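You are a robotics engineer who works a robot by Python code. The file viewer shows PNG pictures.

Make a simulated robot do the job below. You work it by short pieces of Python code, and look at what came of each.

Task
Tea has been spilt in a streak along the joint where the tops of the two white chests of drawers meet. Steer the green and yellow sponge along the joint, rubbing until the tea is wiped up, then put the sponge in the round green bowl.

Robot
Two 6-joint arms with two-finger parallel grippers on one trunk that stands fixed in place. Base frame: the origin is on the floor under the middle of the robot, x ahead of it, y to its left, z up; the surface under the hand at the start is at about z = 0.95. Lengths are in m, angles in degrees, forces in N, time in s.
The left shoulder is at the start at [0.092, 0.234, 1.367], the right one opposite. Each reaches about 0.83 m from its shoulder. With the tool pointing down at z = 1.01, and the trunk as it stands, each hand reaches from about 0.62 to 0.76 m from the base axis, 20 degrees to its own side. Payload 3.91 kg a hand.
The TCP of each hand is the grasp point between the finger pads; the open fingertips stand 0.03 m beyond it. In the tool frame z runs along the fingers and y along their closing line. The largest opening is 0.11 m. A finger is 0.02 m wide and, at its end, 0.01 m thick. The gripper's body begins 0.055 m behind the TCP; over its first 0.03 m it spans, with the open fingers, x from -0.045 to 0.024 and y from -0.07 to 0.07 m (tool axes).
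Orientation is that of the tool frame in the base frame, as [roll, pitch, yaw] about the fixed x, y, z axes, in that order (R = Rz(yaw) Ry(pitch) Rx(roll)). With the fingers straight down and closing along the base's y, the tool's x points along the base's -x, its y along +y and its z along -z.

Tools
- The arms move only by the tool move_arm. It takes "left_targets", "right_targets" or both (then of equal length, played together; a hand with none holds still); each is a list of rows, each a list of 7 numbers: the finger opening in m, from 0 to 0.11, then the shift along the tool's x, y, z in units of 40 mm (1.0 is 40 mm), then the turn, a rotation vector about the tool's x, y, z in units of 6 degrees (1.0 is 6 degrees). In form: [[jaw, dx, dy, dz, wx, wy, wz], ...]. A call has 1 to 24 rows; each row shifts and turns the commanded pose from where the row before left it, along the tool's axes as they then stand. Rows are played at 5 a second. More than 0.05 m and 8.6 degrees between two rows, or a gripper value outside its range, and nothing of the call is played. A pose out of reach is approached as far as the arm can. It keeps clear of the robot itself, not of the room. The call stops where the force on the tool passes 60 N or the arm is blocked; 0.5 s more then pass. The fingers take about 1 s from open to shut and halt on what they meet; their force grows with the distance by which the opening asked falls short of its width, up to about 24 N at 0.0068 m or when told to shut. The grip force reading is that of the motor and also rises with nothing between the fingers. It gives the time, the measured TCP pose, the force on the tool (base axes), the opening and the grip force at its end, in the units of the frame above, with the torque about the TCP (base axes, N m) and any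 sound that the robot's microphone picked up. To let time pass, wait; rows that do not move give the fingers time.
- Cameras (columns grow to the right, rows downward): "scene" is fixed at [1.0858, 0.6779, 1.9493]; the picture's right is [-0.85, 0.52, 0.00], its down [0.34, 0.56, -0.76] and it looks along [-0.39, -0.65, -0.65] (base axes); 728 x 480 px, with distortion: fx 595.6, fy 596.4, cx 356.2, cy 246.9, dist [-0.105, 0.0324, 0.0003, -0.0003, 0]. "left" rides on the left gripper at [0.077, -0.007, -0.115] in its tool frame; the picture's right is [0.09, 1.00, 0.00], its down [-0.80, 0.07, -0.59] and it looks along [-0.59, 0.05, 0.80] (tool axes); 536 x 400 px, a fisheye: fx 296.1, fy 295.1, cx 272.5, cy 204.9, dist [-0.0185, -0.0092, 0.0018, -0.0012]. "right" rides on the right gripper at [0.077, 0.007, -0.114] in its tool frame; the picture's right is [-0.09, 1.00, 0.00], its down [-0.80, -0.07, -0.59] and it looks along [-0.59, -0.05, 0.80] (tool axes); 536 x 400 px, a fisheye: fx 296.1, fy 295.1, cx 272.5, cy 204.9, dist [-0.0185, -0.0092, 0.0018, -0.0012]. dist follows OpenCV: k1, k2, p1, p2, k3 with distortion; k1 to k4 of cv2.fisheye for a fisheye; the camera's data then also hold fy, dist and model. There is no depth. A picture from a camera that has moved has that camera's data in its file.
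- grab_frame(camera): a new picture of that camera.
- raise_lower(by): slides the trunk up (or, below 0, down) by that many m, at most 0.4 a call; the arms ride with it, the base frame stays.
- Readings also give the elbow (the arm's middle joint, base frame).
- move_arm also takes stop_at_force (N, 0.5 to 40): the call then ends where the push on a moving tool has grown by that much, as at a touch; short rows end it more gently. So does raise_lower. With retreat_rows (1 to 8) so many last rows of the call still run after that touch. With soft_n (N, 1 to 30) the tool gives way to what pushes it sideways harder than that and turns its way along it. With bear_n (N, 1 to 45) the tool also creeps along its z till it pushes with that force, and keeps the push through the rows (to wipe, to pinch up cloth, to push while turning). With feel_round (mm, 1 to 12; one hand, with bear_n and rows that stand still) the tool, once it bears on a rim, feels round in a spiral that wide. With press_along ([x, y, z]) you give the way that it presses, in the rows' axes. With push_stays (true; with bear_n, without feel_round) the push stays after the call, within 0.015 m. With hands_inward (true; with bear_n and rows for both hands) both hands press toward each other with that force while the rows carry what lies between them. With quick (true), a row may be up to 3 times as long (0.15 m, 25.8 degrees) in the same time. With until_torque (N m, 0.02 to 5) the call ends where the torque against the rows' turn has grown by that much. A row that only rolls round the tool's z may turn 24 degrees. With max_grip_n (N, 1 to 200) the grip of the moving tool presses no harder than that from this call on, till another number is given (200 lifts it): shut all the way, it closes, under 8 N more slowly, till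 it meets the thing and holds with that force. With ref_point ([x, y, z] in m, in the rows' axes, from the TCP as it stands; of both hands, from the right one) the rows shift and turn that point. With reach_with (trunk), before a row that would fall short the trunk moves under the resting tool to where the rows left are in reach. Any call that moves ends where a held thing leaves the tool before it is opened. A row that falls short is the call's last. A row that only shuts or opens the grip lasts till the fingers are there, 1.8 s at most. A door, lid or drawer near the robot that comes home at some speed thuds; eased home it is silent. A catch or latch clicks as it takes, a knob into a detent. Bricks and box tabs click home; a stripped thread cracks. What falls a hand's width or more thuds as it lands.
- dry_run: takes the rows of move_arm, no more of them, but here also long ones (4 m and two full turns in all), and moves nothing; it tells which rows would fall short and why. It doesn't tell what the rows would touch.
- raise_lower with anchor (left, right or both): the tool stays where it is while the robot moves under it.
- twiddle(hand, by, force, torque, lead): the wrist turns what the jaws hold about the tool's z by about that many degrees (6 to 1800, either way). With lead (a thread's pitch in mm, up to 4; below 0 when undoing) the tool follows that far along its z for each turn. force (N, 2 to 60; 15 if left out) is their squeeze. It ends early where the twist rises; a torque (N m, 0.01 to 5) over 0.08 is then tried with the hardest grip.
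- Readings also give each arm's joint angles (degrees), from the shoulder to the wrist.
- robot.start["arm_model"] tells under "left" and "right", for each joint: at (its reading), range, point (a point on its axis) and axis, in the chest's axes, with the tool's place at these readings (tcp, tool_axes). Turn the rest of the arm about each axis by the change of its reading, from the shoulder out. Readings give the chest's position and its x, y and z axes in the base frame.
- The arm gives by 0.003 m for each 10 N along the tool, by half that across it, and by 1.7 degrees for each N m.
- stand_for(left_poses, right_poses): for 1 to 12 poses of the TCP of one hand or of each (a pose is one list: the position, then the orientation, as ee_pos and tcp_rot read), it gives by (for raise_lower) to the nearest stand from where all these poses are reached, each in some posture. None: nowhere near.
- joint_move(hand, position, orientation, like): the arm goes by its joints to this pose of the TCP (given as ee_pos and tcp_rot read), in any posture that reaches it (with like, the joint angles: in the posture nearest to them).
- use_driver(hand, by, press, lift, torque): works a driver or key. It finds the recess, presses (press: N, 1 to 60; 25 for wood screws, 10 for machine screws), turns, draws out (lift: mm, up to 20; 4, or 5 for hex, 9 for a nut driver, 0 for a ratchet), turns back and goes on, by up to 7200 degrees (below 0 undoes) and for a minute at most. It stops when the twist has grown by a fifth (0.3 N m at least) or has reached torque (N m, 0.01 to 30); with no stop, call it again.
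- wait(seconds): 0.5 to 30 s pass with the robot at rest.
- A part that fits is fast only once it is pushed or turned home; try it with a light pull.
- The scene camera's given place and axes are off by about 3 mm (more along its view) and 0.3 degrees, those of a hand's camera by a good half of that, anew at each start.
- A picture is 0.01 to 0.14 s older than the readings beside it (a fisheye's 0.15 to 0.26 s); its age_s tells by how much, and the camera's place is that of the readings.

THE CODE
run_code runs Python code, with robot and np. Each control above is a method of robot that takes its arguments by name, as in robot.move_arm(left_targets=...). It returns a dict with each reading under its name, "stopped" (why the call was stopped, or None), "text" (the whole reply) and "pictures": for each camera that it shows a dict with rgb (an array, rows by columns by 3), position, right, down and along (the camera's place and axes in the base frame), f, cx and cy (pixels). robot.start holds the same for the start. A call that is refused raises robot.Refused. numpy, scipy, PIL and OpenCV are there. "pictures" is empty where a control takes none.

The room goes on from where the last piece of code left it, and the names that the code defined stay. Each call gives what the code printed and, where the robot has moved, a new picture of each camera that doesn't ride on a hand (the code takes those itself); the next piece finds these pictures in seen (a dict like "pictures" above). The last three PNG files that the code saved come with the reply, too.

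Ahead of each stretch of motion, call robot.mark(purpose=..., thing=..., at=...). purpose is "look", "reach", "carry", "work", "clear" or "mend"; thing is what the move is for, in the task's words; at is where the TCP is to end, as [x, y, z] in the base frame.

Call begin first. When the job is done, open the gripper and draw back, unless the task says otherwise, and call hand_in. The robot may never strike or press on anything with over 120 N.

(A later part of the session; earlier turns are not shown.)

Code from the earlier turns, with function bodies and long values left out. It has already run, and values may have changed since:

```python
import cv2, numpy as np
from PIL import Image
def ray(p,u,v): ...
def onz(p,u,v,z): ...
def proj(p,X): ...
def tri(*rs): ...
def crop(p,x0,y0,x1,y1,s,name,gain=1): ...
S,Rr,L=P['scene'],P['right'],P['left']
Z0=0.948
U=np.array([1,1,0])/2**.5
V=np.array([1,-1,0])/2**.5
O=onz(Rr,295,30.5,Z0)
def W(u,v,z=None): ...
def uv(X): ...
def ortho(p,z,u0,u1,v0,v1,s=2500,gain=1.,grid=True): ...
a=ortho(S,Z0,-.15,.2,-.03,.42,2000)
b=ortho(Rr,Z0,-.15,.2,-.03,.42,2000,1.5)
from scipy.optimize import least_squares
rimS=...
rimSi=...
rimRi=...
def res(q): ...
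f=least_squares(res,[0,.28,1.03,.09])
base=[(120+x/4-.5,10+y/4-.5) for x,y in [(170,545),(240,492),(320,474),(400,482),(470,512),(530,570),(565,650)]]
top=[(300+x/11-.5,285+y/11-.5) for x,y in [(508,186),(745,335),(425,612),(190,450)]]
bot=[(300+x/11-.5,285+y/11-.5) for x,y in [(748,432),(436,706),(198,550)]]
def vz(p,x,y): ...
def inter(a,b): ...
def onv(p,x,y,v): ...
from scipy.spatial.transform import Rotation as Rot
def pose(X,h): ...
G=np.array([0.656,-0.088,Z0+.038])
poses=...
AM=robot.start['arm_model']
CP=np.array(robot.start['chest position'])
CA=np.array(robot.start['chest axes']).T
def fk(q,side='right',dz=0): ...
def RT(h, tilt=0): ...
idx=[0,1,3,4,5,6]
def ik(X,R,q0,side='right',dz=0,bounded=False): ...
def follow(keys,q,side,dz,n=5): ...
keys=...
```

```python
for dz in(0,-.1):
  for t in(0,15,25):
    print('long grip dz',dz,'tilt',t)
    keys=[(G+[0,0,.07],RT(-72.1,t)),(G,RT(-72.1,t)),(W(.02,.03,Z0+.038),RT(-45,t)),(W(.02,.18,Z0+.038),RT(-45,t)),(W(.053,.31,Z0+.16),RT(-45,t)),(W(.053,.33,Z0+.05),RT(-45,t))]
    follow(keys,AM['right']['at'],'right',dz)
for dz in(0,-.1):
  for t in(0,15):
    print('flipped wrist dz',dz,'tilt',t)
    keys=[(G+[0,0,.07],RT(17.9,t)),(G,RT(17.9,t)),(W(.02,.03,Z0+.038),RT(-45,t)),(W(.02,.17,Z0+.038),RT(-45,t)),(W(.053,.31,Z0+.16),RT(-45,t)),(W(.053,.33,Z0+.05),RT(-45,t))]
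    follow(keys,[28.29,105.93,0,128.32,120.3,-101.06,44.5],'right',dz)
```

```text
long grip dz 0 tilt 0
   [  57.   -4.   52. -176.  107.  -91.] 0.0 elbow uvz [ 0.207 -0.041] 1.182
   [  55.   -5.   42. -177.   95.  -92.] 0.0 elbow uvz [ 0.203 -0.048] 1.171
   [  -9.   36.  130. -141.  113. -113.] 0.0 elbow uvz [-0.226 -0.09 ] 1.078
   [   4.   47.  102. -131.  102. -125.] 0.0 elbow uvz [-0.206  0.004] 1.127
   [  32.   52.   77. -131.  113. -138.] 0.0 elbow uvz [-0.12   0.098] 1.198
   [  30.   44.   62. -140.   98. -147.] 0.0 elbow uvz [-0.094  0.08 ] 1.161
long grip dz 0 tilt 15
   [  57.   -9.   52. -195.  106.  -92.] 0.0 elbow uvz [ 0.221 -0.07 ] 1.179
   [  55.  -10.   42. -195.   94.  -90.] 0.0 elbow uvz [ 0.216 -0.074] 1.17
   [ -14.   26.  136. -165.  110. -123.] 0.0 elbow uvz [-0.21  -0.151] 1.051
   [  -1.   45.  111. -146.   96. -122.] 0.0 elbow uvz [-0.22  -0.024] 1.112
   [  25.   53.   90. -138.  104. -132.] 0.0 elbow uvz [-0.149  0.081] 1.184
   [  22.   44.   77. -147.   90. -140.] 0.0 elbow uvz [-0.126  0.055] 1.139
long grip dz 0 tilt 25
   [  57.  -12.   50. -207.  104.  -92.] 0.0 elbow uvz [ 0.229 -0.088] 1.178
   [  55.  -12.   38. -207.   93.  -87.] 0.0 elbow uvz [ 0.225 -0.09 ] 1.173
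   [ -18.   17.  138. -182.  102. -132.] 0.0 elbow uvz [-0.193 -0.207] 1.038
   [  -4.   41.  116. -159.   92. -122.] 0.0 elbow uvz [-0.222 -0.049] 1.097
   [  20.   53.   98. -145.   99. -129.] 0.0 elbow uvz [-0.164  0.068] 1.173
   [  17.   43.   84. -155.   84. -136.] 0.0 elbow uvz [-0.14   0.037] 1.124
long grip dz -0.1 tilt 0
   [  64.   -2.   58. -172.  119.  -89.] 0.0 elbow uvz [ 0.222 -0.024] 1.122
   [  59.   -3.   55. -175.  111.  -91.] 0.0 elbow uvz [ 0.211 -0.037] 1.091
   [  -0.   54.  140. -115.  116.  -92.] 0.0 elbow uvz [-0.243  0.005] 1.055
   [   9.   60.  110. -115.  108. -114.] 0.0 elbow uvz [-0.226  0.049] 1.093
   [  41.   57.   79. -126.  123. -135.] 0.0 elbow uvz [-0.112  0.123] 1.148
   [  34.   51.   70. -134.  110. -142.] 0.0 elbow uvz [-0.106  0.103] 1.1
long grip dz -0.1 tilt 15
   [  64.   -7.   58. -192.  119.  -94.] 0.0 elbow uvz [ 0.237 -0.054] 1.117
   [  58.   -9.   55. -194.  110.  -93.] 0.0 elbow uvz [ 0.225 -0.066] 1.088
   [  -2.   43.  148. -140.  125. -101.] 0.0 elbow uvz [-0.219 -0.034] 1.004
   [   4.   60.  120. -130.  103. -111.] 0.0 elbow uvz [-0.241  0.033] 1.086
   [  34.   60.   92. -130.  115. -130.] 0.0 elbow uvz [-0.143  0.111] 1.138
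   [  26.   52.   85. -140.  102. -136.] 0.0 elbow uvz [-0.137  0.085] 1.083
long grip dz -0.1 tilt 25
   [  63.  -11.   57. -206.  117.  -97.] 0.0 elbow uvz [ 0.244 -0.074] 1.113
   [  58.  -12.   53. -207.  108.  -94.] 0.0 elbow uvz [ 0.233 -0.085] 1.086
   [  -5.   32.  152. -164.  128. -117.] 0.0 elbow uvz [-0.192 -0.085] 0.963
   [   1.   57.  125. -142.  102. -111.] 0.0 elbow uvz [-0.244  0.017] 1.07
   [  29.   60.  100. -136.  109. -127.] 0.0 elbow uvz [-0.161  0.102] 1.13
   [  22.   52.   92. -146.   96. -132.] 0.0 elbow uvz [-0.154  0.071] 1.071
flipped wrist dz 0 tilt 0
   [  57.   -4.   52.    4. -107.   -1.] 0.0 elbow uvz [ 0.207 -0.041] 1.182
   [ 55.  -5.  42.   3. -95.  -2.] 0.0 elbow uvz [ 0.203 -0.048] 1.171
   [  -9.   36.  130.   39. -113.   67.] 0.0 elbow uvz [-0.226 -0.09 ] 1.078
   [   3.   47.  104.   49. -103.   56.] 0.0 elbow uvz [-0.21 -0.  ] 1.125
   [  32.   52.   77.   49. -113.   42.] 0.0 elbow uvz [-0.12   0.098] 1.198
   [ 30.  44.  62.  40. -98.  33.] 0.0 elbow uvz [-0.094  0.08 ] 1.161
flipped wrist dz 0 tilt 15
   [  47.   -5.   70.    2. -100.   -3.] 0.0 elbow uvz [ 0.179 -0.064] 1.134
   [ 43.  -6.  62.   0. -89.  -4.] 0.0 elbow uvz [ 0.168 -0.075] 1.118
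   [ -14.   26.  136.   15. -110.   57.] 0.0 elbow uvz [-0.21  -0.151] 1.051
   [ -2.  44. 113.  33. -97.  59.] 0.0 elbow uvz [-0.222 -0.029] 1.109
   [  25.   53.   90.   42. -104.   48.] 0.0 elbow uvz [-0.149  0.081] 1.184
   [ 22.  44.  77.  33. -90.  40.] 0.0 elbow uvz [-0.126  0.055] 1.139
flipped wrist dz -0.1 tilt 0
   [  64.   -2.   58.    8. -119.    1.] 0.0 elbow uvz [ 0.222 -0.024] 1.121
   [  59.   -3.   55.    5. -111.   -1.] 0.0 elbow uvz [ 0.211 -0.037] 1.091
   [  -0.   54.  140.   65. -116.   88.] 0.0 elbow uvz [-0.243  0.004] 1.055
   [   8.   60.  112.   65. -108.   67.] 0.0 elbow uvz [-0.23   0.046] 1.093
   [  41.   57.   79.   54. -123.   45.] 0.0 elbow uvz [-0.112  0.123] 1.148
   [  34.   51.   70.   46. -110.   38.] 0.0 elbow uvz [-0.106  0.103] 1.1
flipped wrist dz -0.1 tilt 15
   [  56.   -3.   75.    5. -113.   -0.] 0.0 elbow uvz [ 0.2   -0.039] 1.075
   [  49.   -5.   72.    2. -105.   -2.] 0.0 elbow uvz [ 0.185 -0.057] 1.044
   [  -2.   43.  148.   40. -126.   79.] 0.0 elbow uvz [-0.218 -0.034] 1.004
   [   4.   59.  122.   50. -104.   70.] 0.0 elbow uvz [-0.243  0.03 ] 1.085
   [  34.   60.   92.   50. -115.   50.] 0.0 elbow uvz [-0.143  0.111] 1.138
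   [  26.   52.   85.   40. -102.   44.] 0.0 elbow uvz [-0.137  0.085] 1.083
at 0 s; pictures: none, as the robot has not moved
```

```python
q0=np.array(AM['right']['at'])
for t,back in((10,.10),(10,.14)):
    Rg=RT(17.9,t); pre=G-Rg[:,2]*back
    q1,e=ik(pre,Rg,[47,-5,0,70,2,-100,-3]);print(pre,q1,e)
    for s in np.linspace(0,1,11):
        p,R,pts=fk(q0+(q1-q0)*s); p0=fk(q0)[0]; d=(pre-p0)/np.linalg.norm(pre-p0)
        tip=p+R[:,2]*.03
        print(round(s,1),'tip uvz',uv(tip).round(3),tip[2].round(3),'dev',np.linalg.norm(np.cross(p-p0,d)).round(3),'z',R[:,2].round(2),'elbow',uv(pts[3]).round(3),pts[3][2].round(3),'wrist',uv(pts[5]).round(3),pts[5][2].round(3))
print('box tops',onv(S,303,286,.187),onv(S,251,398,.187),onv(S,313,208,.228))
```

```text
[ 0.6395 -0.0933  1.0845] [  49.2298   -4.8101    0.       72.8171    2.2416 -110.0383   -2.4422] 2.854009152561015e-13
0.0 tip uvz [0.006 0.063] 1.313 dev 0.0 z [ 0. -0. -1.] elbow [-0.277  0.043] 1.467 wrist [0.006 0.062] 1.533
0.1 tip uvz [0.12 0.05] 1.337 dev 0.068 z [ 0.2   0.52 -0.83] elbow [-0.26   0.074] 1.41 wrist [0.008 0.1  ] 1.52
0.2 tip uvz [0.204 0.056] 1.413 dev 0.159 z [ 0.34  0.85 -0.39] elbow [-0.231  0.097] 1.355 wrist [0.018 0.136] 1.5
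0.3 tip uvz [0.244 0.1  ] 1.502 dev 0.245 z [0.45 0.89 0.13] elbow [-0.191  0.112] 1.302 wrist [0.037 0.169] 1.473
0.4 tip uvz [0.251 0.184] 1.56 dev 0.309 z [0.56 0.63 0.54] elbow [-0.144  0.117] 1.255 wrist [0.067 0.194] 1.441
0.5 tip uvz [0.249 0.287] 1.555 dev 0.349 z [0.7  0.21 0.68] elbow [-0.089  0.113] 1.215 wrist [0.107 0.211] 1.405
0.6 tip uvz [0.264 0.373] 1.48 dev 0.363 z [ 0.85 -0.17  0.5 ] elbow [-0.031  0.098] 1.182 wrist [0.158 0.215] 1.37
0.7 tip uvz [0.305 0.405] 1.356 dev 0.341 z [ 0.93 -0.36  0.09] elbow [0.028 0.072] 1.159 wrist [0.217 0.205] 1.336
0.8 tip uvz [0.365 0.362] 1.22 dev 0.269 z [ 0.86 -0.32 -0.4 ] elbow [0.086 0.038] 1.145 wrist [0.281 0.178] 1.307
0.9 tip uvz [0.42  0.247] 1.111 dev 0.149 z [ 0.59 -0.13 -0.79] elbow [ 0.139 -0.006] 1.14 wrist [0.348 0.134] 1.285
1.0 tip uvz [0.445 0.09 ] 1.055 dev 0.0 z [ 0.17  0.05 -0.98] elbow [ 0.185 -0.057] 1.144 wrist [0.411 0.073] 1.272
[ 0.6329 -0.0955  1.1239] [  51.5696   -4.076     0.       76.9787    3.5143 -116.3805   -1.5128] 4.5734927948663815e-11
0.0 tip uvz [0.006 0.063] 1.313 dev 0.0 z [ 0. -0. -1.] elbow [-0.277  0.043] 1.467 wrist [0.006 0.062] 1.533
0.1 tip uvz [0.122 0.048] 1.339 dev 0.066 z [ 0.2   0.52 -0.83] elbow [-0.26   0.073] 1.411 wrist [0.009 0.097] 1.521
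0.2 tip uvz [0.206 0.05 ] 1.419 dev 0.157 z [ 0.34  0.86 -0.38] elbow [-0.23   0.097] 1.356 wrist [0.019 0.131] 1.502
0.3 tip uvz [0.244 0.092] 1.513 dev 0.245 z [0.44 0.88 0.16] elbow [-0.191  0.113] 1.305 wrist [0.038 0.161] 1.478
0.4 tip uvz [0.248 0.174] 1.575 dev 0.31 z [0.54 0.61 0.57] elbow [-0.142  0.119] 1.259 wrist [0.068 0.185] 1.449
0.5 tip uvz [0.244 0.277] 1.573 dev 0.349 z [0.68 0.19 0.7 ] elbow [-0.087  0.115] 1.22 wrist [0.108 0.2  ] 1.419
0.6 tip uvz [0.258 0.363] 1.502 dev 0.36 z [ 0.84 -0.19  0.52] elbow [-0.028  0.102] 1.189 wrist [0.158 0.204] 1.388
0.7 tip uvz [0.301 0.396] 1.381 dev 0.336 z [ 0.92 -0.37  0.1 ] elbow [0.032 0.078] 1.167 wrist [0.215 0.194] 1.36
0.8 tip uvz [0.363 0.353] 1.25 dev 0.263 z [ 0.86 -0.32 -0.4 ] elbow [0.09  0.044] 1.155 wrist [0.279 0.169] 1.337
0.9 tip uvz [0.417 0.24 ] 1.146 dev 0.144 z [ 0.6  -0.12 -0.79] elbow [0.144 0.001] 1.151 wrist [0.343 0.128] 1.32
1.0 tip uvz [0.439 0.087] 1.094 dev 0.0 z [ 0.17  0.05 -0.98] elbow [ 0.19 -0.05] 1.155 wrist [0.405 0.069] 1.311
box tops [0.4374 0.187  1.0436] [0.744  0.187  1.0571] [0.2202 0.228  1.0872]
at 0 s; pictures: none, as the robot has not moved
```

```python
import time
def rv(a,th):
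    K=np.array([[0,-a[2],a[1]],[a[2],0,-a[0]],[-a[1],a[0],0]])
    return np.eye(3)+np.sin(th)[:,None,None]*K+(1-np.cos(th))[:,None,None]*(K@K)
def fkN(Q):
    m=AM['right'];n=len(Q);R=np.tile(np.eye(3),(n,1,1));t=np.zeros((n,3));pts=[]
    for k,i in enumerate(idx):
        p=np.array(m['point'][i]);pts.append(R@p+t);a=np.array(m['axis'][i]);a=a/np.linalg.norm(a)
        Ri=rv(a,np.radians(Q[:,k]-m['at'][i]));t=t+np.einsum('nij,nj->ni',R,p-Ri@p);R=R@Ri
    return (R@np.array(m['tcp'])+t)@CA.T+CP,CA@R,np.stack(pts,1)@CA.T+CP
TILT=12
Rg=RT(17.9,TILT)
pre=G-Rg[:,2]*.085
q1,e=ik(pre,Rg,[47,-5,0,70,2,-100,-3])
N=24;s=np.linspace(0,1,N+1)
B=np.stack([np.sin(np.pi*k*s) for k in range(1,7)],1)
def path(x): return q0[idx]+np.outer(s,(q1-q0)[idx])+B@x.reshape(6,6)
def cost(x):
    Q=path(x);p,R,pts=fkN(Q)
    dp=np.diff(p,axis=0);w=np.degrees(Rot.from_matrix(R[1:]@R[:-1].transpose(0,2,1)).as_rotvec());an=np.linalg.norm(w,axis=1)
    v=(p-O)@V;vw=(pts[:,4]-O)@V
    return np.r_[np.diff(Q,axis=0).ravel()*.15,np.diff(Q,2,axis=0).ravel()*.8,dp.ravel()*80,np.diff(dp,axis=0).ravel()*300,np.maximum(an-8.3,0)*20,
      np.maximum(v-.11,0)*300,np.maximum(-.03-v,0)*300,np.maximum(vw-.13,0)*300,np.maximum(pre[2]-p[:,2],0)*500,np.maximum(np.abs(Q[:,4])-110,0),np.maximum(Q[:,2]-138,0)]
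f=least_squares(cost,np.zeros(36),max_nfev=300);Q=path(f.x);p,R,pts=fkN(Q)
an=np.r_[0,np.degrees(Rot.from_matrix(R[1:]@R[:-1].transpose(0,2,1)).magnitude())]
for i in range(N+1): print(i,Q[i].round(0),'tcp',uv(p[i]).round(3),p[i,2].round(3),'z',R[i][:,2].round(2),an[i].round(1),'el',uv(pts[i,2]).round(2),pts[i,2,2].round(2),'wr',uv(pts[i,4]).round(2),pts[i,4,2].round(2))
```

```text
0 [  28.  106.  128.  -60.  101. -135.] tcp [0.006 0.063] 1.343 z [ 0. -0.  1.] 0.0 el [-0.28  0.04] 1.47 wr [0.01 0.06] 1.53
1 [  25.  105.  127.  -51.  102. -128.] tcp [0.    0.036] 1.331 z [ 0.18 -0.12  0.98] 14.4 el [-0.28  0.05] 1.46 wr [0.01 0.08] 1.52
2 [  21.  102.  126.  -43.  103. -119.] tcp [-0.001  0.012] 1.325 z [ 0.33 -0.26  0.91] 14.4 el [-0.27  0.05] 1.44 wr [0.01 0.09] 1.5
3 [  19.   97.  125.  -36.  103. -108.] tcp [ 0.003 -0.009] 1.32 z [ 0.45 -0.4   0.8 ] 14.4 el [-0.27  0.06] 1.42 wr [0.01 0.1 ] 1.47
4 [ 18.  90. 124. -30. 102. -96.] tcp [ 0.015 -0.025] 1.318 z [ 0.52 -0.54  0.66] 14.3 el [-0.27  0.07] 1.37 wr [0.01 0.12] 1.44
5 [ 17.  82. 123. -26.  99. -84.] tcp [ 0.035 -0.036] 1.32 z [ 0.55 -0.67  0.5 ] 14.2 el [-0.25  0.08] 1.32 wr [0.02 0.13] 1.42
6 [ 18.  74. 122. -22.  94. -71.] tcp [ 0.062 -0.043] 1.329 z [ 0.53 -0.79  0.32] 14.4 el [-0.24  0.08] 1.28 wr [0.03 0.13] 1.39
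7 [ 18.  68. 121. -20.  85. -61.] tcp [ 0.092 -0.045] 1.346 z [ 0.46 -0.87  0.14] 14.6 el [-0.22  0.08] 1.25 wr [0.04 0.14] 1.37
8 [ 18.  66. 122. -17.  74. -52.] tcp [ 0.119 -0.042] 1.367 z [ 0.35 -0.93 -0.04] 14.6 el [-0.21  0.08] 1.23 wr [0.04 0.13] 1.36
9 [ 16.  65. 124. -13.  62. -47.] tcp [ 0.141 -0.036] 1.388 z [ 0.21 -0.96 -0.19] 14.3 el [-0.22  0.07] 1.23 wr [0.04 0.12] 1.35
10 [ 13.  66. 128.  -8.  48. -45.] tcp [ 0.157 -0.031] 1.403 z [ 0.04 -0.95 -0.31] 14.0 el [-0.23  0.07] 1.23 wr [0.03 0.1 ] 1.34
11 [  9.  67. 133.  -2.  34. -45.] tcp [ 0.168 -0.025] 1.409 z [-0.15 -0.91 -0.39] 14.1 el [-0.24  0.06] 1.23 wr [0.03 0.08] 1.33
12 [  5.  66. 138.   7.  20. -48.] tcp [ 0.177 -0.015] 1.404 z [-0.34 -0.83 -0.44] 14.6 el [-0.25  0.05] 1.22 wr [0.02 0.05] 1.32
13 [  2.  62. 141.  15.   6. -52.] tcp [0.186 0.003] 1.388 z [-0.53 -0.73 -0.43] 14.9 el [-0.25  0.03] 1.2 wr [0.02 0.03] 1.31
14 [  1.  55. 142.  22.  -8. -56.] tcp [0.196 0.031] 1.362 z [-0.7  -0.61 -0.38] 14.6 el [-0.24  0.01] 1.16 wr [0.02 0.02] 1.29
15 [  3.  45. 140.  26. -21. -60.] tcp [0.213 0.066] 1.329 z [-0.83 -0.48 -0.29] 13.9 el [-0.21 -0.01] 1.12 wr [0.04 0.02] 1.27
16 [  6.  33. 136.  25. -34. -62.] tcp [0.24  0.103] 1.289 z [-0.92 -0.35 -0.17] 13.6 el [-0.15 -0.03] 1.07 wr [0.07 0.03] 1.26
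17 [ 11.  21. 129.  20. -46. -62.] tcp [0.278 0.132] 1.247 z [-0.97 -0.24 -0.01] 14.0 el [-0.08 -0.06] 1.05 wr [0.11 0.04] 1.24
18 [ 17.  10. 122.  11. -57. -59.] tcp [0.322 0.146] 1.204 z [-0.97 -0.15  0.18] 14.6 el [-0.   -0.08] 1.04 wr [0.17 0.04] 1.24
19 [ 22.   0. 114.   0. -67. -53.] tcp [0.364 0.145] 1.168 z [-0.92 -0.08  0.37] 14.9 el [ 0.06 -0.1 ] 1.04 wr [0.23 0.03] 1.24
20 [ 27.  -6. 107.  -9. -76. -45.] tcp [0.396 0.132] 1.139 z [-0.83 -0.02  0.55] 14.3 el [ 0.1  -0.12] 1.06 wr [0.28 0.02] 1.24
21 [ 32. -10.  99. -14. -84. -35.] tcp [0.419 0.117] 1.116 z [-0.71  0.01  0.7 ] 13.6 el [ 0.14 -0.12] 1.08 wr [0.32 0.02] 1.25
22 [ 37. -10.  91. -14. -92. -25.] tcp [0.434 0.104] 1.096 z [-0.57  0.01  0.82] 13.3 el [ 0.16 -0.11] 1.09 wr [0.36 0.02] 1.25
23 [ 42.  -8.  83.  -8. -99. -14.] tcp [0.442 0.094] 1.079 z [-0.4  -0.02  0.92] 14.0 el [ 0.17 -0.09] 1.11 wr [0.39 0.04] 1.25
24 [  47.   -5.   74.    1. -107.   -3.] tcp [0.44  0.088] 1.069 z [-0.19 -0.07  0.98] 15.0 el [ 0.18 -0.06] 1.13 wr [0.4  0.07] 1.25
at 0 s; pictures: none, as the robot has not moved
```

```python
for dz in(0,-.03):
  for t in(12,14):
    print('dz',dz,'lean',t)
    Rg=RT(-72.1,-t)
    keys=[(G-Rg[:,2]*.08,Rg),(G,Rg),(G+[0,0,.04],Rg),(W(.24,.09,Z0+.08),RT(-150,-t)),(W(.023,.045,Z0+.06),RT(-225,-t)),(W(.023,.045,Z0+.038),RT(-225,-t)),(W(.023,.188,Z0+.038),RT(-225,-t)),(W(.03,.17,Z0+.16),RT(-225,-t)),(W(.053,.31,Z0+.16),RT(-225,-t)),(W(.053,.335,Z0+.05),RT(-225,-t))]
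    follow(keys,AM['right']['at'],'right',dz)
def Rof(rpy): return Rot.from_euler('xyz',rpy,degrees=True).as_matrix()
def torows(poses,p,R):
    rows=[]
    for X,Q,j in poses:
        d=R.T@(np.array(X)-p)/.04; w=np.degrees(Rot.from_matrix(R.T@Q).as_rotvec())/6
        rows.append([float(j)]+[float(a) for a in d]+[float(a) for a in w]); p,R=np.array(X),Q
    return rows
p_now=np.array(robot.start['right_ee_pos']);R_now=Rof(robot.start['right_tcp_rot'])
for t in(11,12,13,14,16):
    Rg=RT(-72.1,-t)
    keys=[(G-Rg[:,2]*.08,Rg),(G,Rg),(G+[0,0,.04],Rg),(W(.24,.09,Z0+.08),RT(-150,-t)),(W(.023,.045,Z0+.06),RT(-225,-t)),(W(.023,.045,Z0+.038),RT(-225,-t)),(W(.023,.188,Z0+.038),RT(-225,-t)),(W(.03,.17,Z0+.16),RT(-225,-t)),(W(.053,.31,Z0+.16),RT(-225,-t)),(W(.053,.335,Z0+.05),RT(-225,-t))]
    print(t,robot.dry_run(right_targets=torows([(a,b,.11) for a,b in keys],p_now,R_now))['text'])
```

```text
dz 0 lean 12
   [  58.    2.   50. -160.  106.  -92.] 0.0 elbow uvz [ 0.191 -0.009] 1.191
   [  56.   -1.   39. -162.   94.  -94.] 0.0 elbow uvz [ 0.193 -0.026] 1.177
   [  56.   -0.   46. -162.  101.  -92.] 0.0 elbow uvz [ 0.193 -0.023] 1.18
   [  21.   11.  109. -161.  117.  -17.] 0.0 elbow uvz [ 0.008 -0.06 ] 1.048
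   [ -10.   33.  135. -154.  113.   64.] 0.0 elbow uvz [-0.219 -0.099] 1.07
   [ -11.   30.  133. -158.  110.   60.] 0.0 elbow uvz [-0.215 -0.12 ] 1.061
   [   1.   45.  108. -143.   97.   57.] 0.0 elbow uvz [-0.212 -0.013] 1.116
   [   8.   60.  121. -124.  108.   72.] 0.0 elbow uvz [-0.23   0.046] 1.194
   [  26.   53.   88. -136.  106.   47.] 0.0 elbow uvz [-0.144  0.085] 1.187
   [  24.   44.   73. -146.   91.   38.] 0.0 elbow uvz [-0.117  0.063] 1.145
dz 0 lean 14
   [  58.    3.   49. -157.  106.  -92.] 0.0 elbow uvz [ 0.189 -0.004] 1.193
   [  56.   -0.   39. -160.   94.  -95.] 0.0 elbow uvz [ 0.192 -0.023] 1.179
   [  56.    0.   46. -159.  101.  -93.] 0.0 elbow uvz [ 0.192 -0.02 ] 1.181
   [  20.   12.  110. -160.  115.  -17.] 0.0 elbow uvz [ 0.002 -0.061] 1.046
   [ -10.   32.  136. -157.  113.   62.] 0.0 elbow uvz [-0.216 -0.108] 1.066
   [ -12.   29.  133. -161.  109.   59.] 0.0 elbow uvz [-0.213 -0.128] 1.058
   [   1.   45.  109. -145.   97.   57.] 0.0 elbow uvz [-0.214 -0.017] 1.113
   [   8.   60.  122. -126.  108.   72.] 0.0 elbow uvz [-0.231  0.044] 1.192
   [  25.   53.   90. -137.  105.   48.] 0.0 elbow uvz [-0.147  0.083] 1.185
   [  23.   44.   74. -147.   90.   39.] 0.0 elbow uvz [-0.121  0.06 ] 1.142
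dz -0.03 lean 12
   [  60.    3.   52. -158.  110.  -90.] 0.0 elbow uvz [ 0.194 -0.004] 1.171
   [  56.   -0.   45. -162.   99.  -93.] 0.0 elbow uvz [ 0.193 -0.024] 1.149
   [  57.    0.   50. -161.  106.  -91.] 0.0 elbow uvz [ 0.195 -0.019] 1.156
   [  24.   13.  111. -158.  122.  -14.] 0.0 elbow uvz [ 0.015 -0.043] 1.028
   [  -7.   38.  139. -147.  117.   70.] 0.0 elbow uvz [-0.223 -0.068] 1.057
   [  -9.   35.  136. -152.  115.   65.] 0.0 elbow uvz [-0.22  -0.091] 1.044
   [   3.   49.  111. -139.  100.   60.] 0.0 elbow uvz [-0.219  0.003] 1.104
   [  11.   65.  122. -118.  109.   75.] 0.0 elbow uvz [-0.232  0.06 ] 1.19
   [  28.   55.   89. -133.  109.   48.] 0.0 elbow uvz [-0.144  0.094] 1.173
   [  25.   47.   76. -143.   95.   39.] 0.0 elbow uvz [-0.122  0.071] 1.126
dz -0.03 lean 14
   [  60.    4.   51. -156.  110.  -90.] 0.0 elbow uvz [0.191 0.   ] 1.172
   [  56.    0.   44. -160.   99.  -93.] 0.0 elbow uvz [ 0.191 -0.021] 1.15
   [  57.    1.   49. -158.  105.  -91.] 0.0 elbow uvz [ 0.193 -0.016] 1.157
   [  23.   13.  112. -157.  120.  -14.] 0.0 elbow uvz [ 0.009 -0.044] 1.026
   [  -7.   37.  140. -151.  118.   68.] 0.0 elbow uvz [-0.22  -0.076] 1.051
   [  -9.   33.  137. -156.  114.   64.] 0.0 elbow uvz [-0.217 -0.099] 1.04
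   [   2.   49.  112. -141.   99.   60.] 0.0 elbow uvz [-0.221 -0.001] 1.102
   [  10.   65.  123. -120.  109.   75.] 0.0 elbow uvz [-0.234  0.058] 1.189
   [  27.   55.   91. -134.  108.   48.] 0.0 elbow uvz [-0.147  0.092] 1.171
   [  24.   46.   78. -145.   94.   40.] 0.0 elbow uvz [-0.126  0.068] 1.124
11 right hand would fall short: row 1, 2, 3, 4, 5, 6, 7, 8, 9, 10 (row 1: joint 2 at its end (1 is at the shoulder); short by 0.458 m and 64.0 degrees; another posture of the arm reaches the last pose; with reach_with the robot looks for a place from which the rows are in reach)
12 right hand would fall short: row 1, 2, 3, 4, 5, 6, 7, 8, 9, 10 (row 1: joint 2 at its end (1 is at the shoulder); short by 0.458 m and 64.0 degrees; another posture of the arm reaches the last pose; with reach_with the robot looks for a place from which the rows are in reach)
13 right hand would fall short: row 1, 2, 3, 4, 5, 6, 7, 8, 9, 10 (row 1: joint 2 at its end (1 is at the shoulder); short by 0.457 m and 64.0 degrees; another posture of the arm reaches the last pose; with reach_with the robot looks for a place from which the rows are in reach)
14 right hand would fall short: row 1, 2, 3, 4, 5, 6, 7, 8, 9, 10 (row 1: joint 2 at its end (1 is at the shoulder); short by 0.456 m and 64.0 degrees; another posture of the arm reaches the last pose; with reach_with the robot looks for a place from which the rows are in reach)
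16 right hand would fall short: row 1, 2, 3, 4, 5, 6, 7, 8, 9, 10 (row 1: joint 2 at its end (1 is at the shoulder); short by 0.456 m and 64.0 degrees; another posture of the arm reaches the last pose; with reach_with the robot looks for a place from which the rows are in reach)
at 0 s; pictures: scene
```

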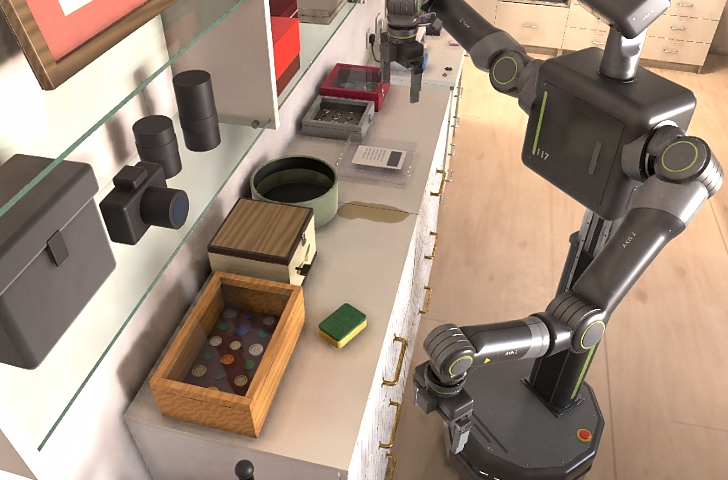

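```python
TA=np.array(AM['right']['tool_axes']).T
LEAN=14
Rg=RT(-72.1,-LEAN); pre=G-Rg[:,2]*.06
q1,e=ik(pre,Rg,[58,3,0,49,-157,106,-92])
def plan(qa,qb,N,zmin,vmax=.12,q6=110,K=5,show=True):
    s=np.linspace(0,1,N+1); s=.6*s+.4*(1-np.cos(np.pi*s))/2
    B=np.stack([np.sin(np.pi*k*s) for k in range(1,K+1)],1); ds=np.diff(s)[:,None]*N
    path=lambda x: qa[idx]+np.outer(s,(qb-qa)[idx])+B@x.reshape(K,6)
    def cost(x):
        Q=path(x);p,R,pts=fkN(Q)
        dp=np.diff(p,axis=0)/ds;w=np.degrees(Rot.from_matrix(R[1:]@R[:-1].transpose(0,2,1)).as_rotvec());an=np.linalg.norm(w,axis=1)
        v=(p-O)@V;vw=(pts[:,4]-O)@V;dq=np.diff(Q,axis=0)/ds
        return np.r_[dq.ravel()*.2,np.diff(dq,axis=0).ravel()*.8,dp.ravel()*120,np.diff(dp,axis=0).ravel()*300,(w/ds).ravel()*.5,np.maximum(an-8.2,0)*20,
          np.maximum(v-vmax,0)*500,np.maximum(vw-.14,0)*500,np.maximum(zmin-p[:,2],0)*500,np.maximum(np.abs(Q[:,4])-q6,0)*3,np.maximum(Q[:,2]-139,0)*3,np.maximum(-160-Q[:,3],0)*3]
    f=least_squares(cost,np.zeros(K*6),max_nfev=200);Q=path(f.x);p,R,pts=fkN(Q);R=Rot.from_matrix(R@TA).as_matrix()
    an=np.r_[0,np.degrees(Rot.from_matrix(R[1:]@R[:-1].transpose(0,2,1)).magnitude())]
    if show:
      for i in range(N+1): print(i,Q[i].round(0),'tcp',uv(p[i]).round(3),p[i,2].round(3),'z',R[i][:,2].round(2),an[i].round(1),np.linalg.norm(p[i]-p[max(i-1,0)]).round(3),'el',uv(pts[i,2]).round(2),pts[i,2,2].round(2),'wr',uv(pts[i,4]).round(2),pts[i,4,2].round(2))
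    return s,p,R
def fixends(s,p,R,pa,Ra,jaw):
    dp=pa-p[0];dw=Rot.from_matrix(Ra@R[0].T).as_rotvec()
    return [(p[i]+dp*(1-s[i]),Rot.from_rotvec(dw*(1-s[i])).as_matrix()@R[i],jaw) for i in range(1,len(s))]
s,p,R=plan(q0,q1,19,pre[2])
poses1=fixends(s,p,R,p_now,R_now,.11)
rows1=torows(poses1,p_now,R_now)
print(robot.dry_run(right_targets=torows(poses1+[(G,Rg,.11)],p_now,R_now))['text'])
```

```text
0 [  28.  106.  128.  -60.  101. -135.] tcp [0.006 0.063] 1.343 z [ 0. -0. -1.] 0.0 0.0 el [-0.28  0.04] 1.47 wr [0.01 0.06] 1.53
1 [  29.  101.  128.  -62.  102. -133.] tcp [0.015 0.068] 1.331 z [ 0.02  0.03 -1.  ] 2.5 0.016 el [-0.27  0.06] 1.44 wr [0.01 0.07] 1.52
2 [  29.   96.  128.  -65.  103. -129.] tcp [0.027 0.073] 1.317 z [ 0.03  0.07 -1.  ] 3.0 0.019 el [-0.26  0.07] 1.41 wr [0.01 0.08] 1.51
3 [  29.   89.  127.  -69.  104. -126.] tcp [0.042 0.078] 1.302 z [ 0.05  0.12 -0.99] 3.6 0.022 el [-0.25  0.08] 1.38 wr [0.02 0.09] 1.49
4 [  29.   82.  127.  -73.  105. -122.] tcp [0.061 0.084] 1.284 z [ 0.07  0.17 -0.98] 4.2 0.026 el [-0.23  0.1 ] 1.34 wr [0.03 0.1 ] 1.47
5 [  29.   75.  125.  -78.  106. -119.] tcp [0.084 0.089] 1.265 z [ 0.1   0.23 -0.97] 4.9 0.03 el [-0.21  0.1 ] 1.3 wr [0.04 0.11] 1.45
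6 [  29.   66.  124.  -85.  108. -115.] tcp [0.11  0.095] 1.243 z [ 0.13  0.28 -0.95] 5.6 0.035 el [-0.18  0.1 ] 1.26 wr [0.06 0.12] 1.42
7 [  29.   58.  122.  -92.  109. -112.] tcp [0.141 0.101] 1.22 z [ 0.16  0.33 -0.93] 6.2 0.039 el [-0.15  0.1 ] 1.22 wr [0.07 0.12] 1.4
8 [  29.   49.  119. -100.  110. -110.] tcp [0.174 0.105] 1.196 z [ 0.19  0.38 -0.91] 6.7 0.041 el [-0.12  0.09] 1.18 wr [0.1  0.13] 1.37
9 [  29.   40.  115. -109.  110. -108.] tcp [0.209 0.108] 1.172 z [ 0.21  0.42 -0.88] 6.8 0.042 el [-0.08  0.07] 1.14 wr [0.12 0.14] 1.34
10 [  30.   32.  110. -117.  110. -106.] tcp [0.245 0.111] 1.15 z [ 0.23  0.44 -0.87] 6.6 0.042 el [-0.04  0.05] 1.12 wr [0.16 0.14] 1.32
11 [  32.   25.  105. -125.  110. -105.] tcp [0.281 0.112] 1.13 z [ 0.23  0.44 -0.87] 6.3 0.041 el [-0.    0.03] 1.11 wr [0.19 0.14] 1.29
12 [  34.   18.   99. -134.  110. -103.] tcp [0.315 0.112] 1.11 z [ 0.22  0.43 -0.88] 6.1 0.039 el [0.04 0.01] 1.1 wr [0.23 0.14] 1.28
13 [  37.   13.   92. -141.  110. -102.] tcp [0.347 0.11 ] 1.093 z [ 0.19  0.4  -0.9 ] 6.1 0.036 el [ 0.07 -0.  ] 1.1 wr [0.27 0.14] 1.26
14 [  40.    9.   85. -148.  110. -100.] tcp [0.375 0.107] 1.079 z [ 0.14  0.36 -0.92] 5.9 0.031 el [ 0.1  -0.01] 1.11 wr [0.31 0.14] 1.25
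15 [  44.    6.   77. -153.  109.  -98.] tcp [0.398 0.105] 1.068 z [ 0.09  0.32 -0.94] 5.3 0.026 el [ 0.13 -0.02] 1.12 wr [0.34 0.13] 1.25
16 [  48.    4.   69. -156.  108.  -96.] tcp [0.418 0.104] 1.06 z [ 0.04  0.28 -0.96] 4.6 0.021 el [ 0.15 -0.02] 1.14 wr [0.37 0.14] 1.24
17 [  51.    3.   61. -157.  107.  -95.] tcp [0.432 0.105] 1.053 z [-0.    0.26 -0.97] 3.8 0.016 el [ 0.17 -0.02] 1.16 wr [0.4  0.14] 1.24
18 [  54.    2.   53. -158.  105.  -94.] tcp [0.442 0.107] 1.048 z [-0.04  0.24 -0.97] 3.2 0.012 el [ 0.18 -0.01] 1.17 wr [0.42 0.15] 1.23
19 [  57.    2.   47. -158.  103.  -93.] tcp [0.449 0.109] 1.044 z [-0.07  0.23 -0.97] 2.8 0.008 el [ 0.19 -0.01] 1.19 wr [0.43 0.15] 1.23
every row is in reach
at 0 s; pictures: scene
```

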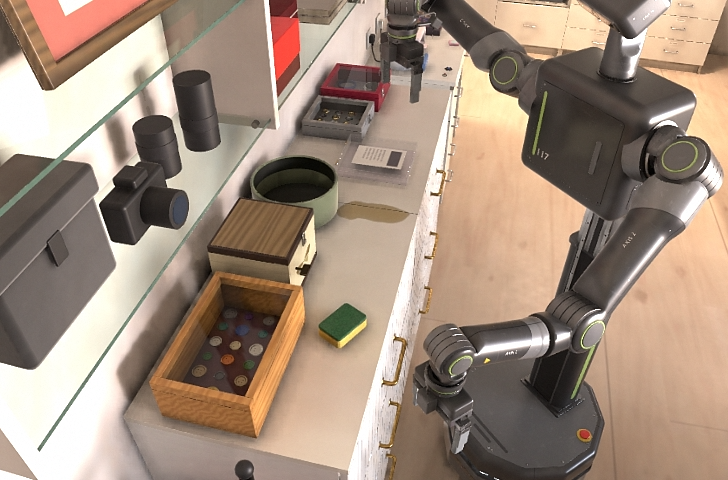

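```python
crop(S,400,310,500,465,6,'a.png',1.5)
im=np.array(Image.open('a.png'))
pl=np.array(robot.start['left_ee_pos']);Rl=Rof(robot.start['left_tcp_rot'])
for z,c in((-.055,(0,255,0)),(-.085,(255,255,0))):
    pts=proj(S,[pl+Rl@np.array([x,y,z]) for x,y in((-.045,-.07),(-.045,.07),(.024,.07),(.024,-.07))])
    cv2.polylines(im,[((pts-[400,310]+.5)*6).astype(np.int32)],True,c,1)
for y in(-.06,.06):
    q=(proj(S,pl+Rl@np.array([0,y,.03]))[0]-[400,310]+.5)*6; cv2.circle(im,tuple(q.astype(int).tolist()),3,(255,0,0),-1)
Image.fromarray(im).save('a.png')
crop(S,215,265,325,445,5,'b.png')
crop(S,360,0,450,115,8,'c.png',1.5)
print(uv(G))
```

```text
[0.4558 0.0957]
at 0 s; pictures: a.png, b.png, c.png
```

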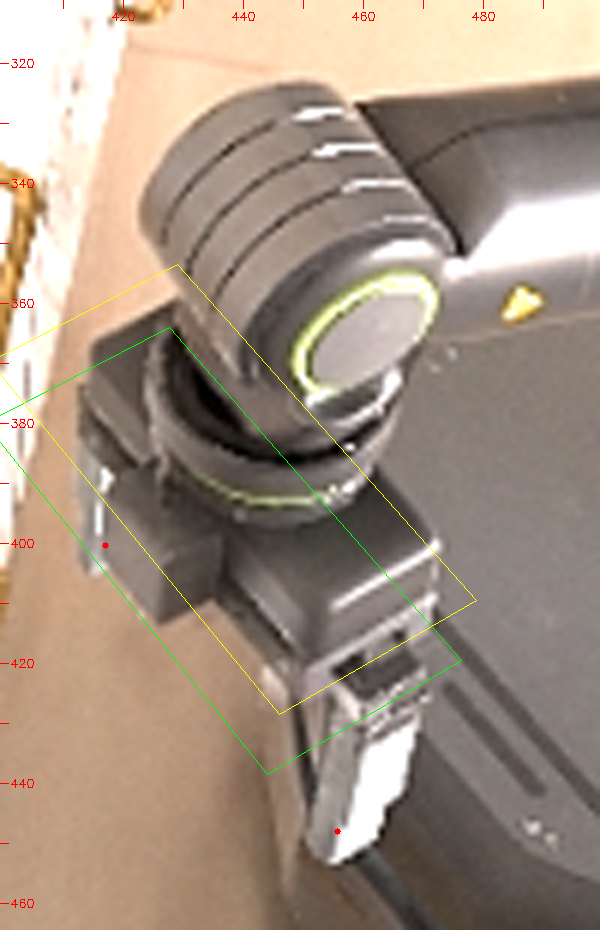

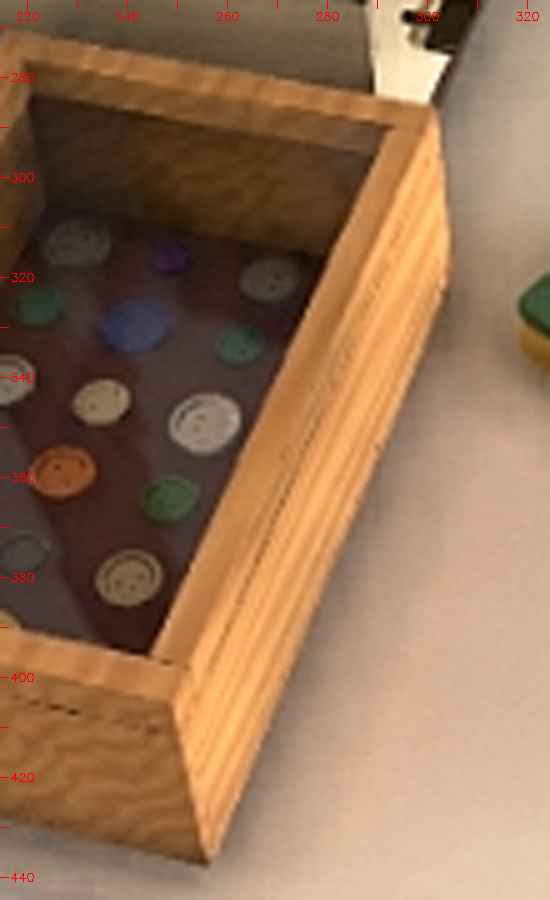

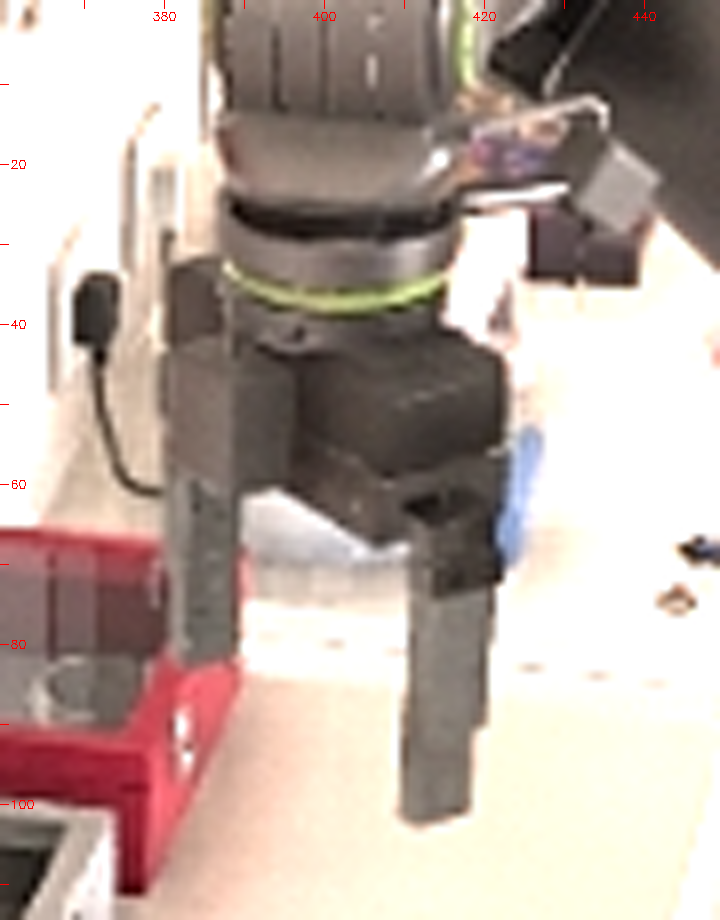

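```python
def show(r):
    print({k:r[k] for k in r if k.startswith('right') or k in('stopped','time_s','chest position')})
    print('uvz',uv(r['right_ee_pos']),r['right_ee_pos'][2])
def cur(r): return np.array(r['right_ee_pos']),Rof(r['right_tcp_rot'])
def snap(c,name=None,s=2,gain=1.):
    p=robot.grab_frame(camera=c)['pictures'][c]
    if name: Image.fromarray(cv2.resize(np.clip(p['rgb']*gain,0,255).astype(np.uint8),None,fx=s,fy=s,interpolation=cv2.INTER_CUBIC)).save(name)
    return p
robot.mark(purpose='reach',thing='green and yellow sponge',at=G.tolist())
r=robot.move_arm(right_targets=rows1);print(r['text']);print(pre,Rot.from_matrix(Rg).as_euler('xyz',degrees=True))
R1=snap('right','a.png',2,1.4);S1=snap('scene')
```

```text
time_s: 5.0
left_ee_pos: [0.6398, 0.235, 1.0159]
left_tcp_rot: [179.9, 0.0, 180.0]
left_force: [-0.6, 0.0, -0.5]
left_torque: [0.03, -0.03, -0.01]
left_grip_width: 0.11
left_finger_force: 0.1
left_joint angles: [45.4, 9.9, 0.0, 64.0, 11.7, -108.2, 7.0]
left_elbow: [0.3558, 0.268, 1.1336]
right_ee_pos: [0.6587, -0.1018, 1.0446]
right_tcp_rot: [179.9, -13.9, 108.1]
right_force: [0.4, 0.2, -0.4]
right_torque: [0.03, 0.0, 0.01]
right_grip_width: 0.1102
right_finger_force: 0.1
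right_joint angles: [55.3, 1.8, 0.0, 51.4, -158.5, 105.3, -92.2]
right_elbow: [0.3869, -0.2058, 1.1779]
right joints allow a turn about the tool's z of: [260.0, -80.0]
trunk travel left (down, up): [-0.857, 0.083]
chest position: [0.0076, -0.0003, 1.3626]
chest axes: [[1.0, 0.0, -0.0054], [0.0, 1.0, -0.0004], [0.0054, 0.0004, 1.0]]
[ 0.6605 -0.1018  1.0442] [-180.   -14.   107.9]
at 5 s; pictures: scene, a.png
```

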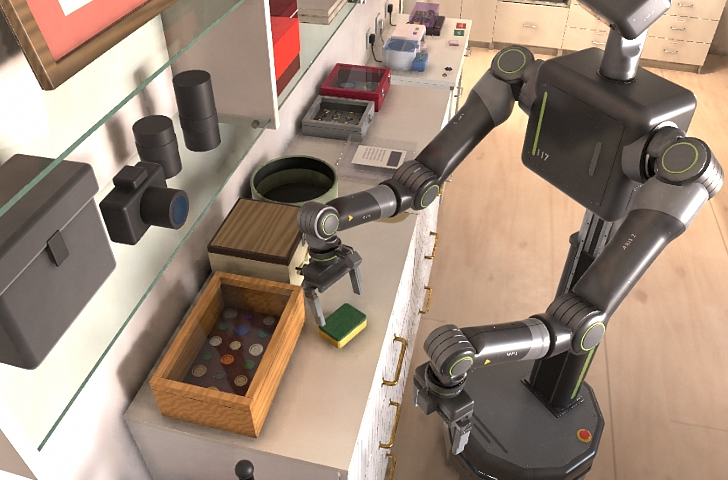

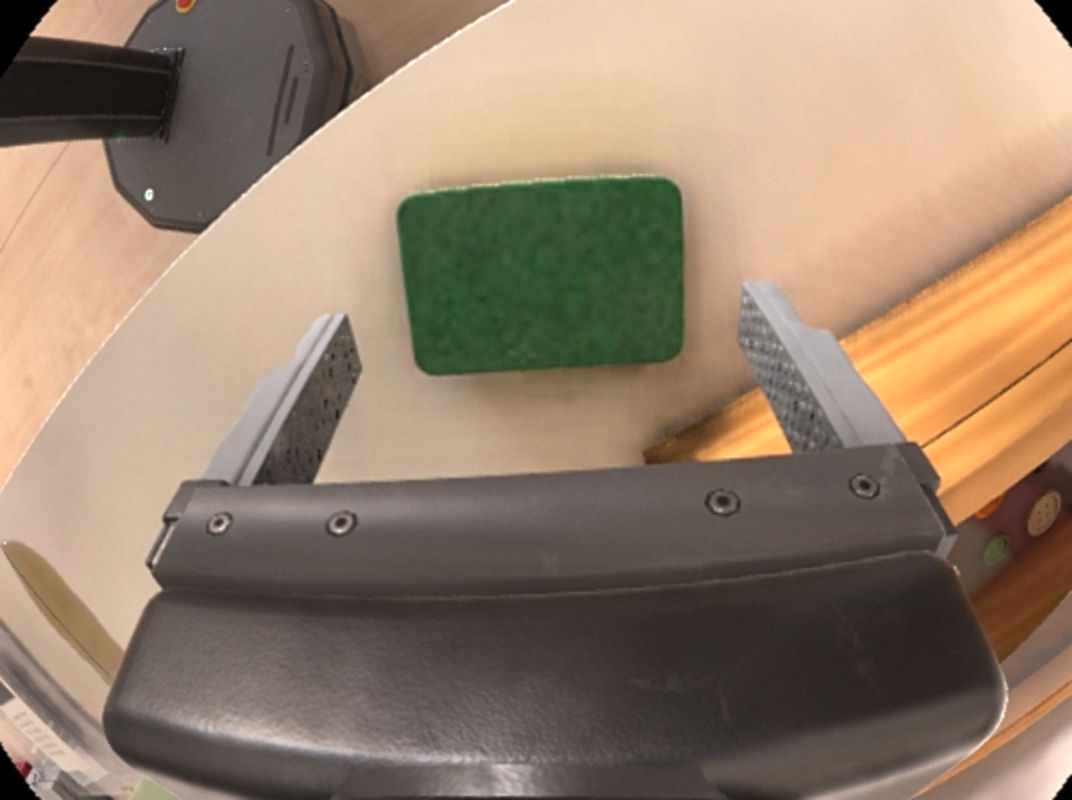

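```python
def greenc(p,box):
    x0,y0,x1,y1=box
    im=cv2.resize(p['rgb'][y0:y1,x0:x1],None,fx=4,fy=4,interpolation=cv2.INTER_CUBIC).astype(float)
    rr=im[...,0]; g=(im[...,1]>rr*1.15); th=(np.median(rr[g])+np.median(rr[~g]))/2
    m=((rr<th)&(im[...,1]>rr*.92)).astype(np.uint8)
    c=max(cv2.findContours(m,cv2.RETR_EXTERNAL,cv2.CHAIN_APPROX_NONE)[0],key=cv2.contourArea)[:,0]
    return (c[::3]+.5)/4-.5+[x0,y0]
cR=greenc(R1,(190,80,352,196));cS=greenc(S,(310,295,375,350))
for z in(.970,.974,.978,.982,.986):
    for p,c in((R1,cR),(S,cS)):
        X=np.array([onz(p,x,y,z)[:2] for x,y in c])*1000
        a=cv2.minAreaRect(X.astype(np.float32));print(z,np.round(a[0],1),np.round(a[1],1),round(a[2],1))
pc,Rc=cur(r)
# fingertip check of the hand camera
for y in(-.055,.055):
    for x in(-.01,.01): print(y,x,proj(R1,pc+Rc@[x,y,.03])*2)
print('box corner',tri(ray(R1,322,226.5),ray(S,304.5,320)))
print('edge',[uv(onz(R1,x/2,y/2,Z0)) for x,y in((515,0),(366,90),(200,232),(50,412))])
```

```text
0.97 [653.6 -90.1] [99.5 67.8] 17.2
0.97 [653.6 -92.5] [96.9 67.6] 16.7
0.974 [653.6 -89.4] [97.5 66.5] 17.2
0.974 [655.4 -89.4] [96.5 67.3] 16.7
0.978 [653.5 -88.7] [95.6 65.2] 17.2
0.978 [657.1 -86.2] [96.1 67. ] 16.7
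0.982 [653.4 -88. ] [93.6 63.9] 17.2
0.982 [658.9 -83.1] [95.7 66.8] 16.7
0.986 [653.4 -87.4] [91.7 62.5] 17.2
0.986 [660.6 -79.9] [95.3 66.5] 16.7
-0.055 -0.01 [[364.5189 371.0123]]
-0.055 0.01 [[347.7842 312.309 ]]
0.055 -0.01 [[735.9927 343.2063]]
0.055 0.01 [[741.1142 280.9752]]
box corner (array([ 0.7142, -0.1582,  0.9455]), [np.float64(3.1967456260192504e-05), np.float64(3.196745626018801e-05)])
edge [array([ 0.5001, -0.0013]), array([ 0.4336, -0.0034]), array([ 0.3382, -0.0034]), array([ 0.1756, -0.0027])]
at 5 s; pictures: none, as the robot has not moved
```

```python
def hd(h): return np.array([np.cos(np.radians(h)),np.sin(np.radians(h)),0])
def line(pa,Ra,pb,Rb,n,jaw,ease=True):
    w=Rot.from_matrix(Rb@Ra.T).as_rotvec();s=np.linspace(0,1,n+1)[1:]
    if ease: s=.4*s+.6*(1-np.cos(np.pi*s))/2
    return [(pa+(pb-pa)*k,Rot.from_rotvec(w*k).as_matrix()@Ra,jaw) for k in s]
HG=-72.8
SC=np.array([.6535,-.089,.947])
G2=SC+hd(HG)*.003;G2[2]=.9865;Rg=RT(HG,-LEAN)
pc,Rc=cur(r)
rows=torows(line(pc,Rc,G2,Rg,6,.11),pc,Rc)
d=robot.dry_run(right_targets=rows)['text'];print(d)
if 'every row' in d:
    robot.mark(purpose='reach',thing='green and yellow sponge',at=G2.tolist())
    r=robot.move_arm(right_targets=rows);show(r)
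    if r['stopped'] is None and np.linalg.norm(r['right_force'])<3:
        r=robot.move_arm(right_targets=[[0,0,0,0,0,0,0]]);show(r)
    R2=snap('right','a.png',2,1.4);S2=snap('scene');crop(S2,280,250,400,370,7,'b.png')
```

```text
every row is in reach
{'stopped': None, 'time_s': 6.6, 'right_ee_pos': [0.6528, -0.0914, 0.9847], 'right_tcp_rot': [-179.7, -13.9, 107.0], 'right_force': [0.1, 0.4, 0.2], 'right_torque': [0.01, 0.02, -0.02], 'right_grip_width': 0.1102, 'right_finger_force': 0.0, 'right_joint angles': [53.0, -0.2, 0.0, 44.6, -160.7, 96.6, -93.4], 'right_elbow': [0.377, -0.1977, 1.1645], "right joints allow a turn about the tool's z of": [260.0, -70.0], 'chest position': [0.0077, -0.0002, 1.3626]}
uvz [0.4511 0.0958] 0.9847
{'stopped': None, 'time_s': 10.3, 'right_ee_pos': [0.6527, -0.0923, 0.9876], 'right_tcp_rot': [179.9, -14.0, 107.1], 'right_force': [-1.3, -0.1, 3.9], 'right_mean force': [-0.01, 0.14, 2.02], 'right_torque': [-0.06, 0.0, 0.0], 'right_grip_width': 0.0331, 'right_finger_force': 22.2, 'right_joint angles': [52.9, -0.1, 0.0, 45.1, -160.5, 96.7, -93.4], 'right_elbow': [0.3771, -0.1966, 1.1652], "right joints allow a turn about the tool's z of": [260.0, -70.0], 'chest position': [0.006, 0.0009, 1.3621]}
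uvz [0.4504 0.0964] 0.9876
at 10 s; pictures: scene, a.png, b.png
```

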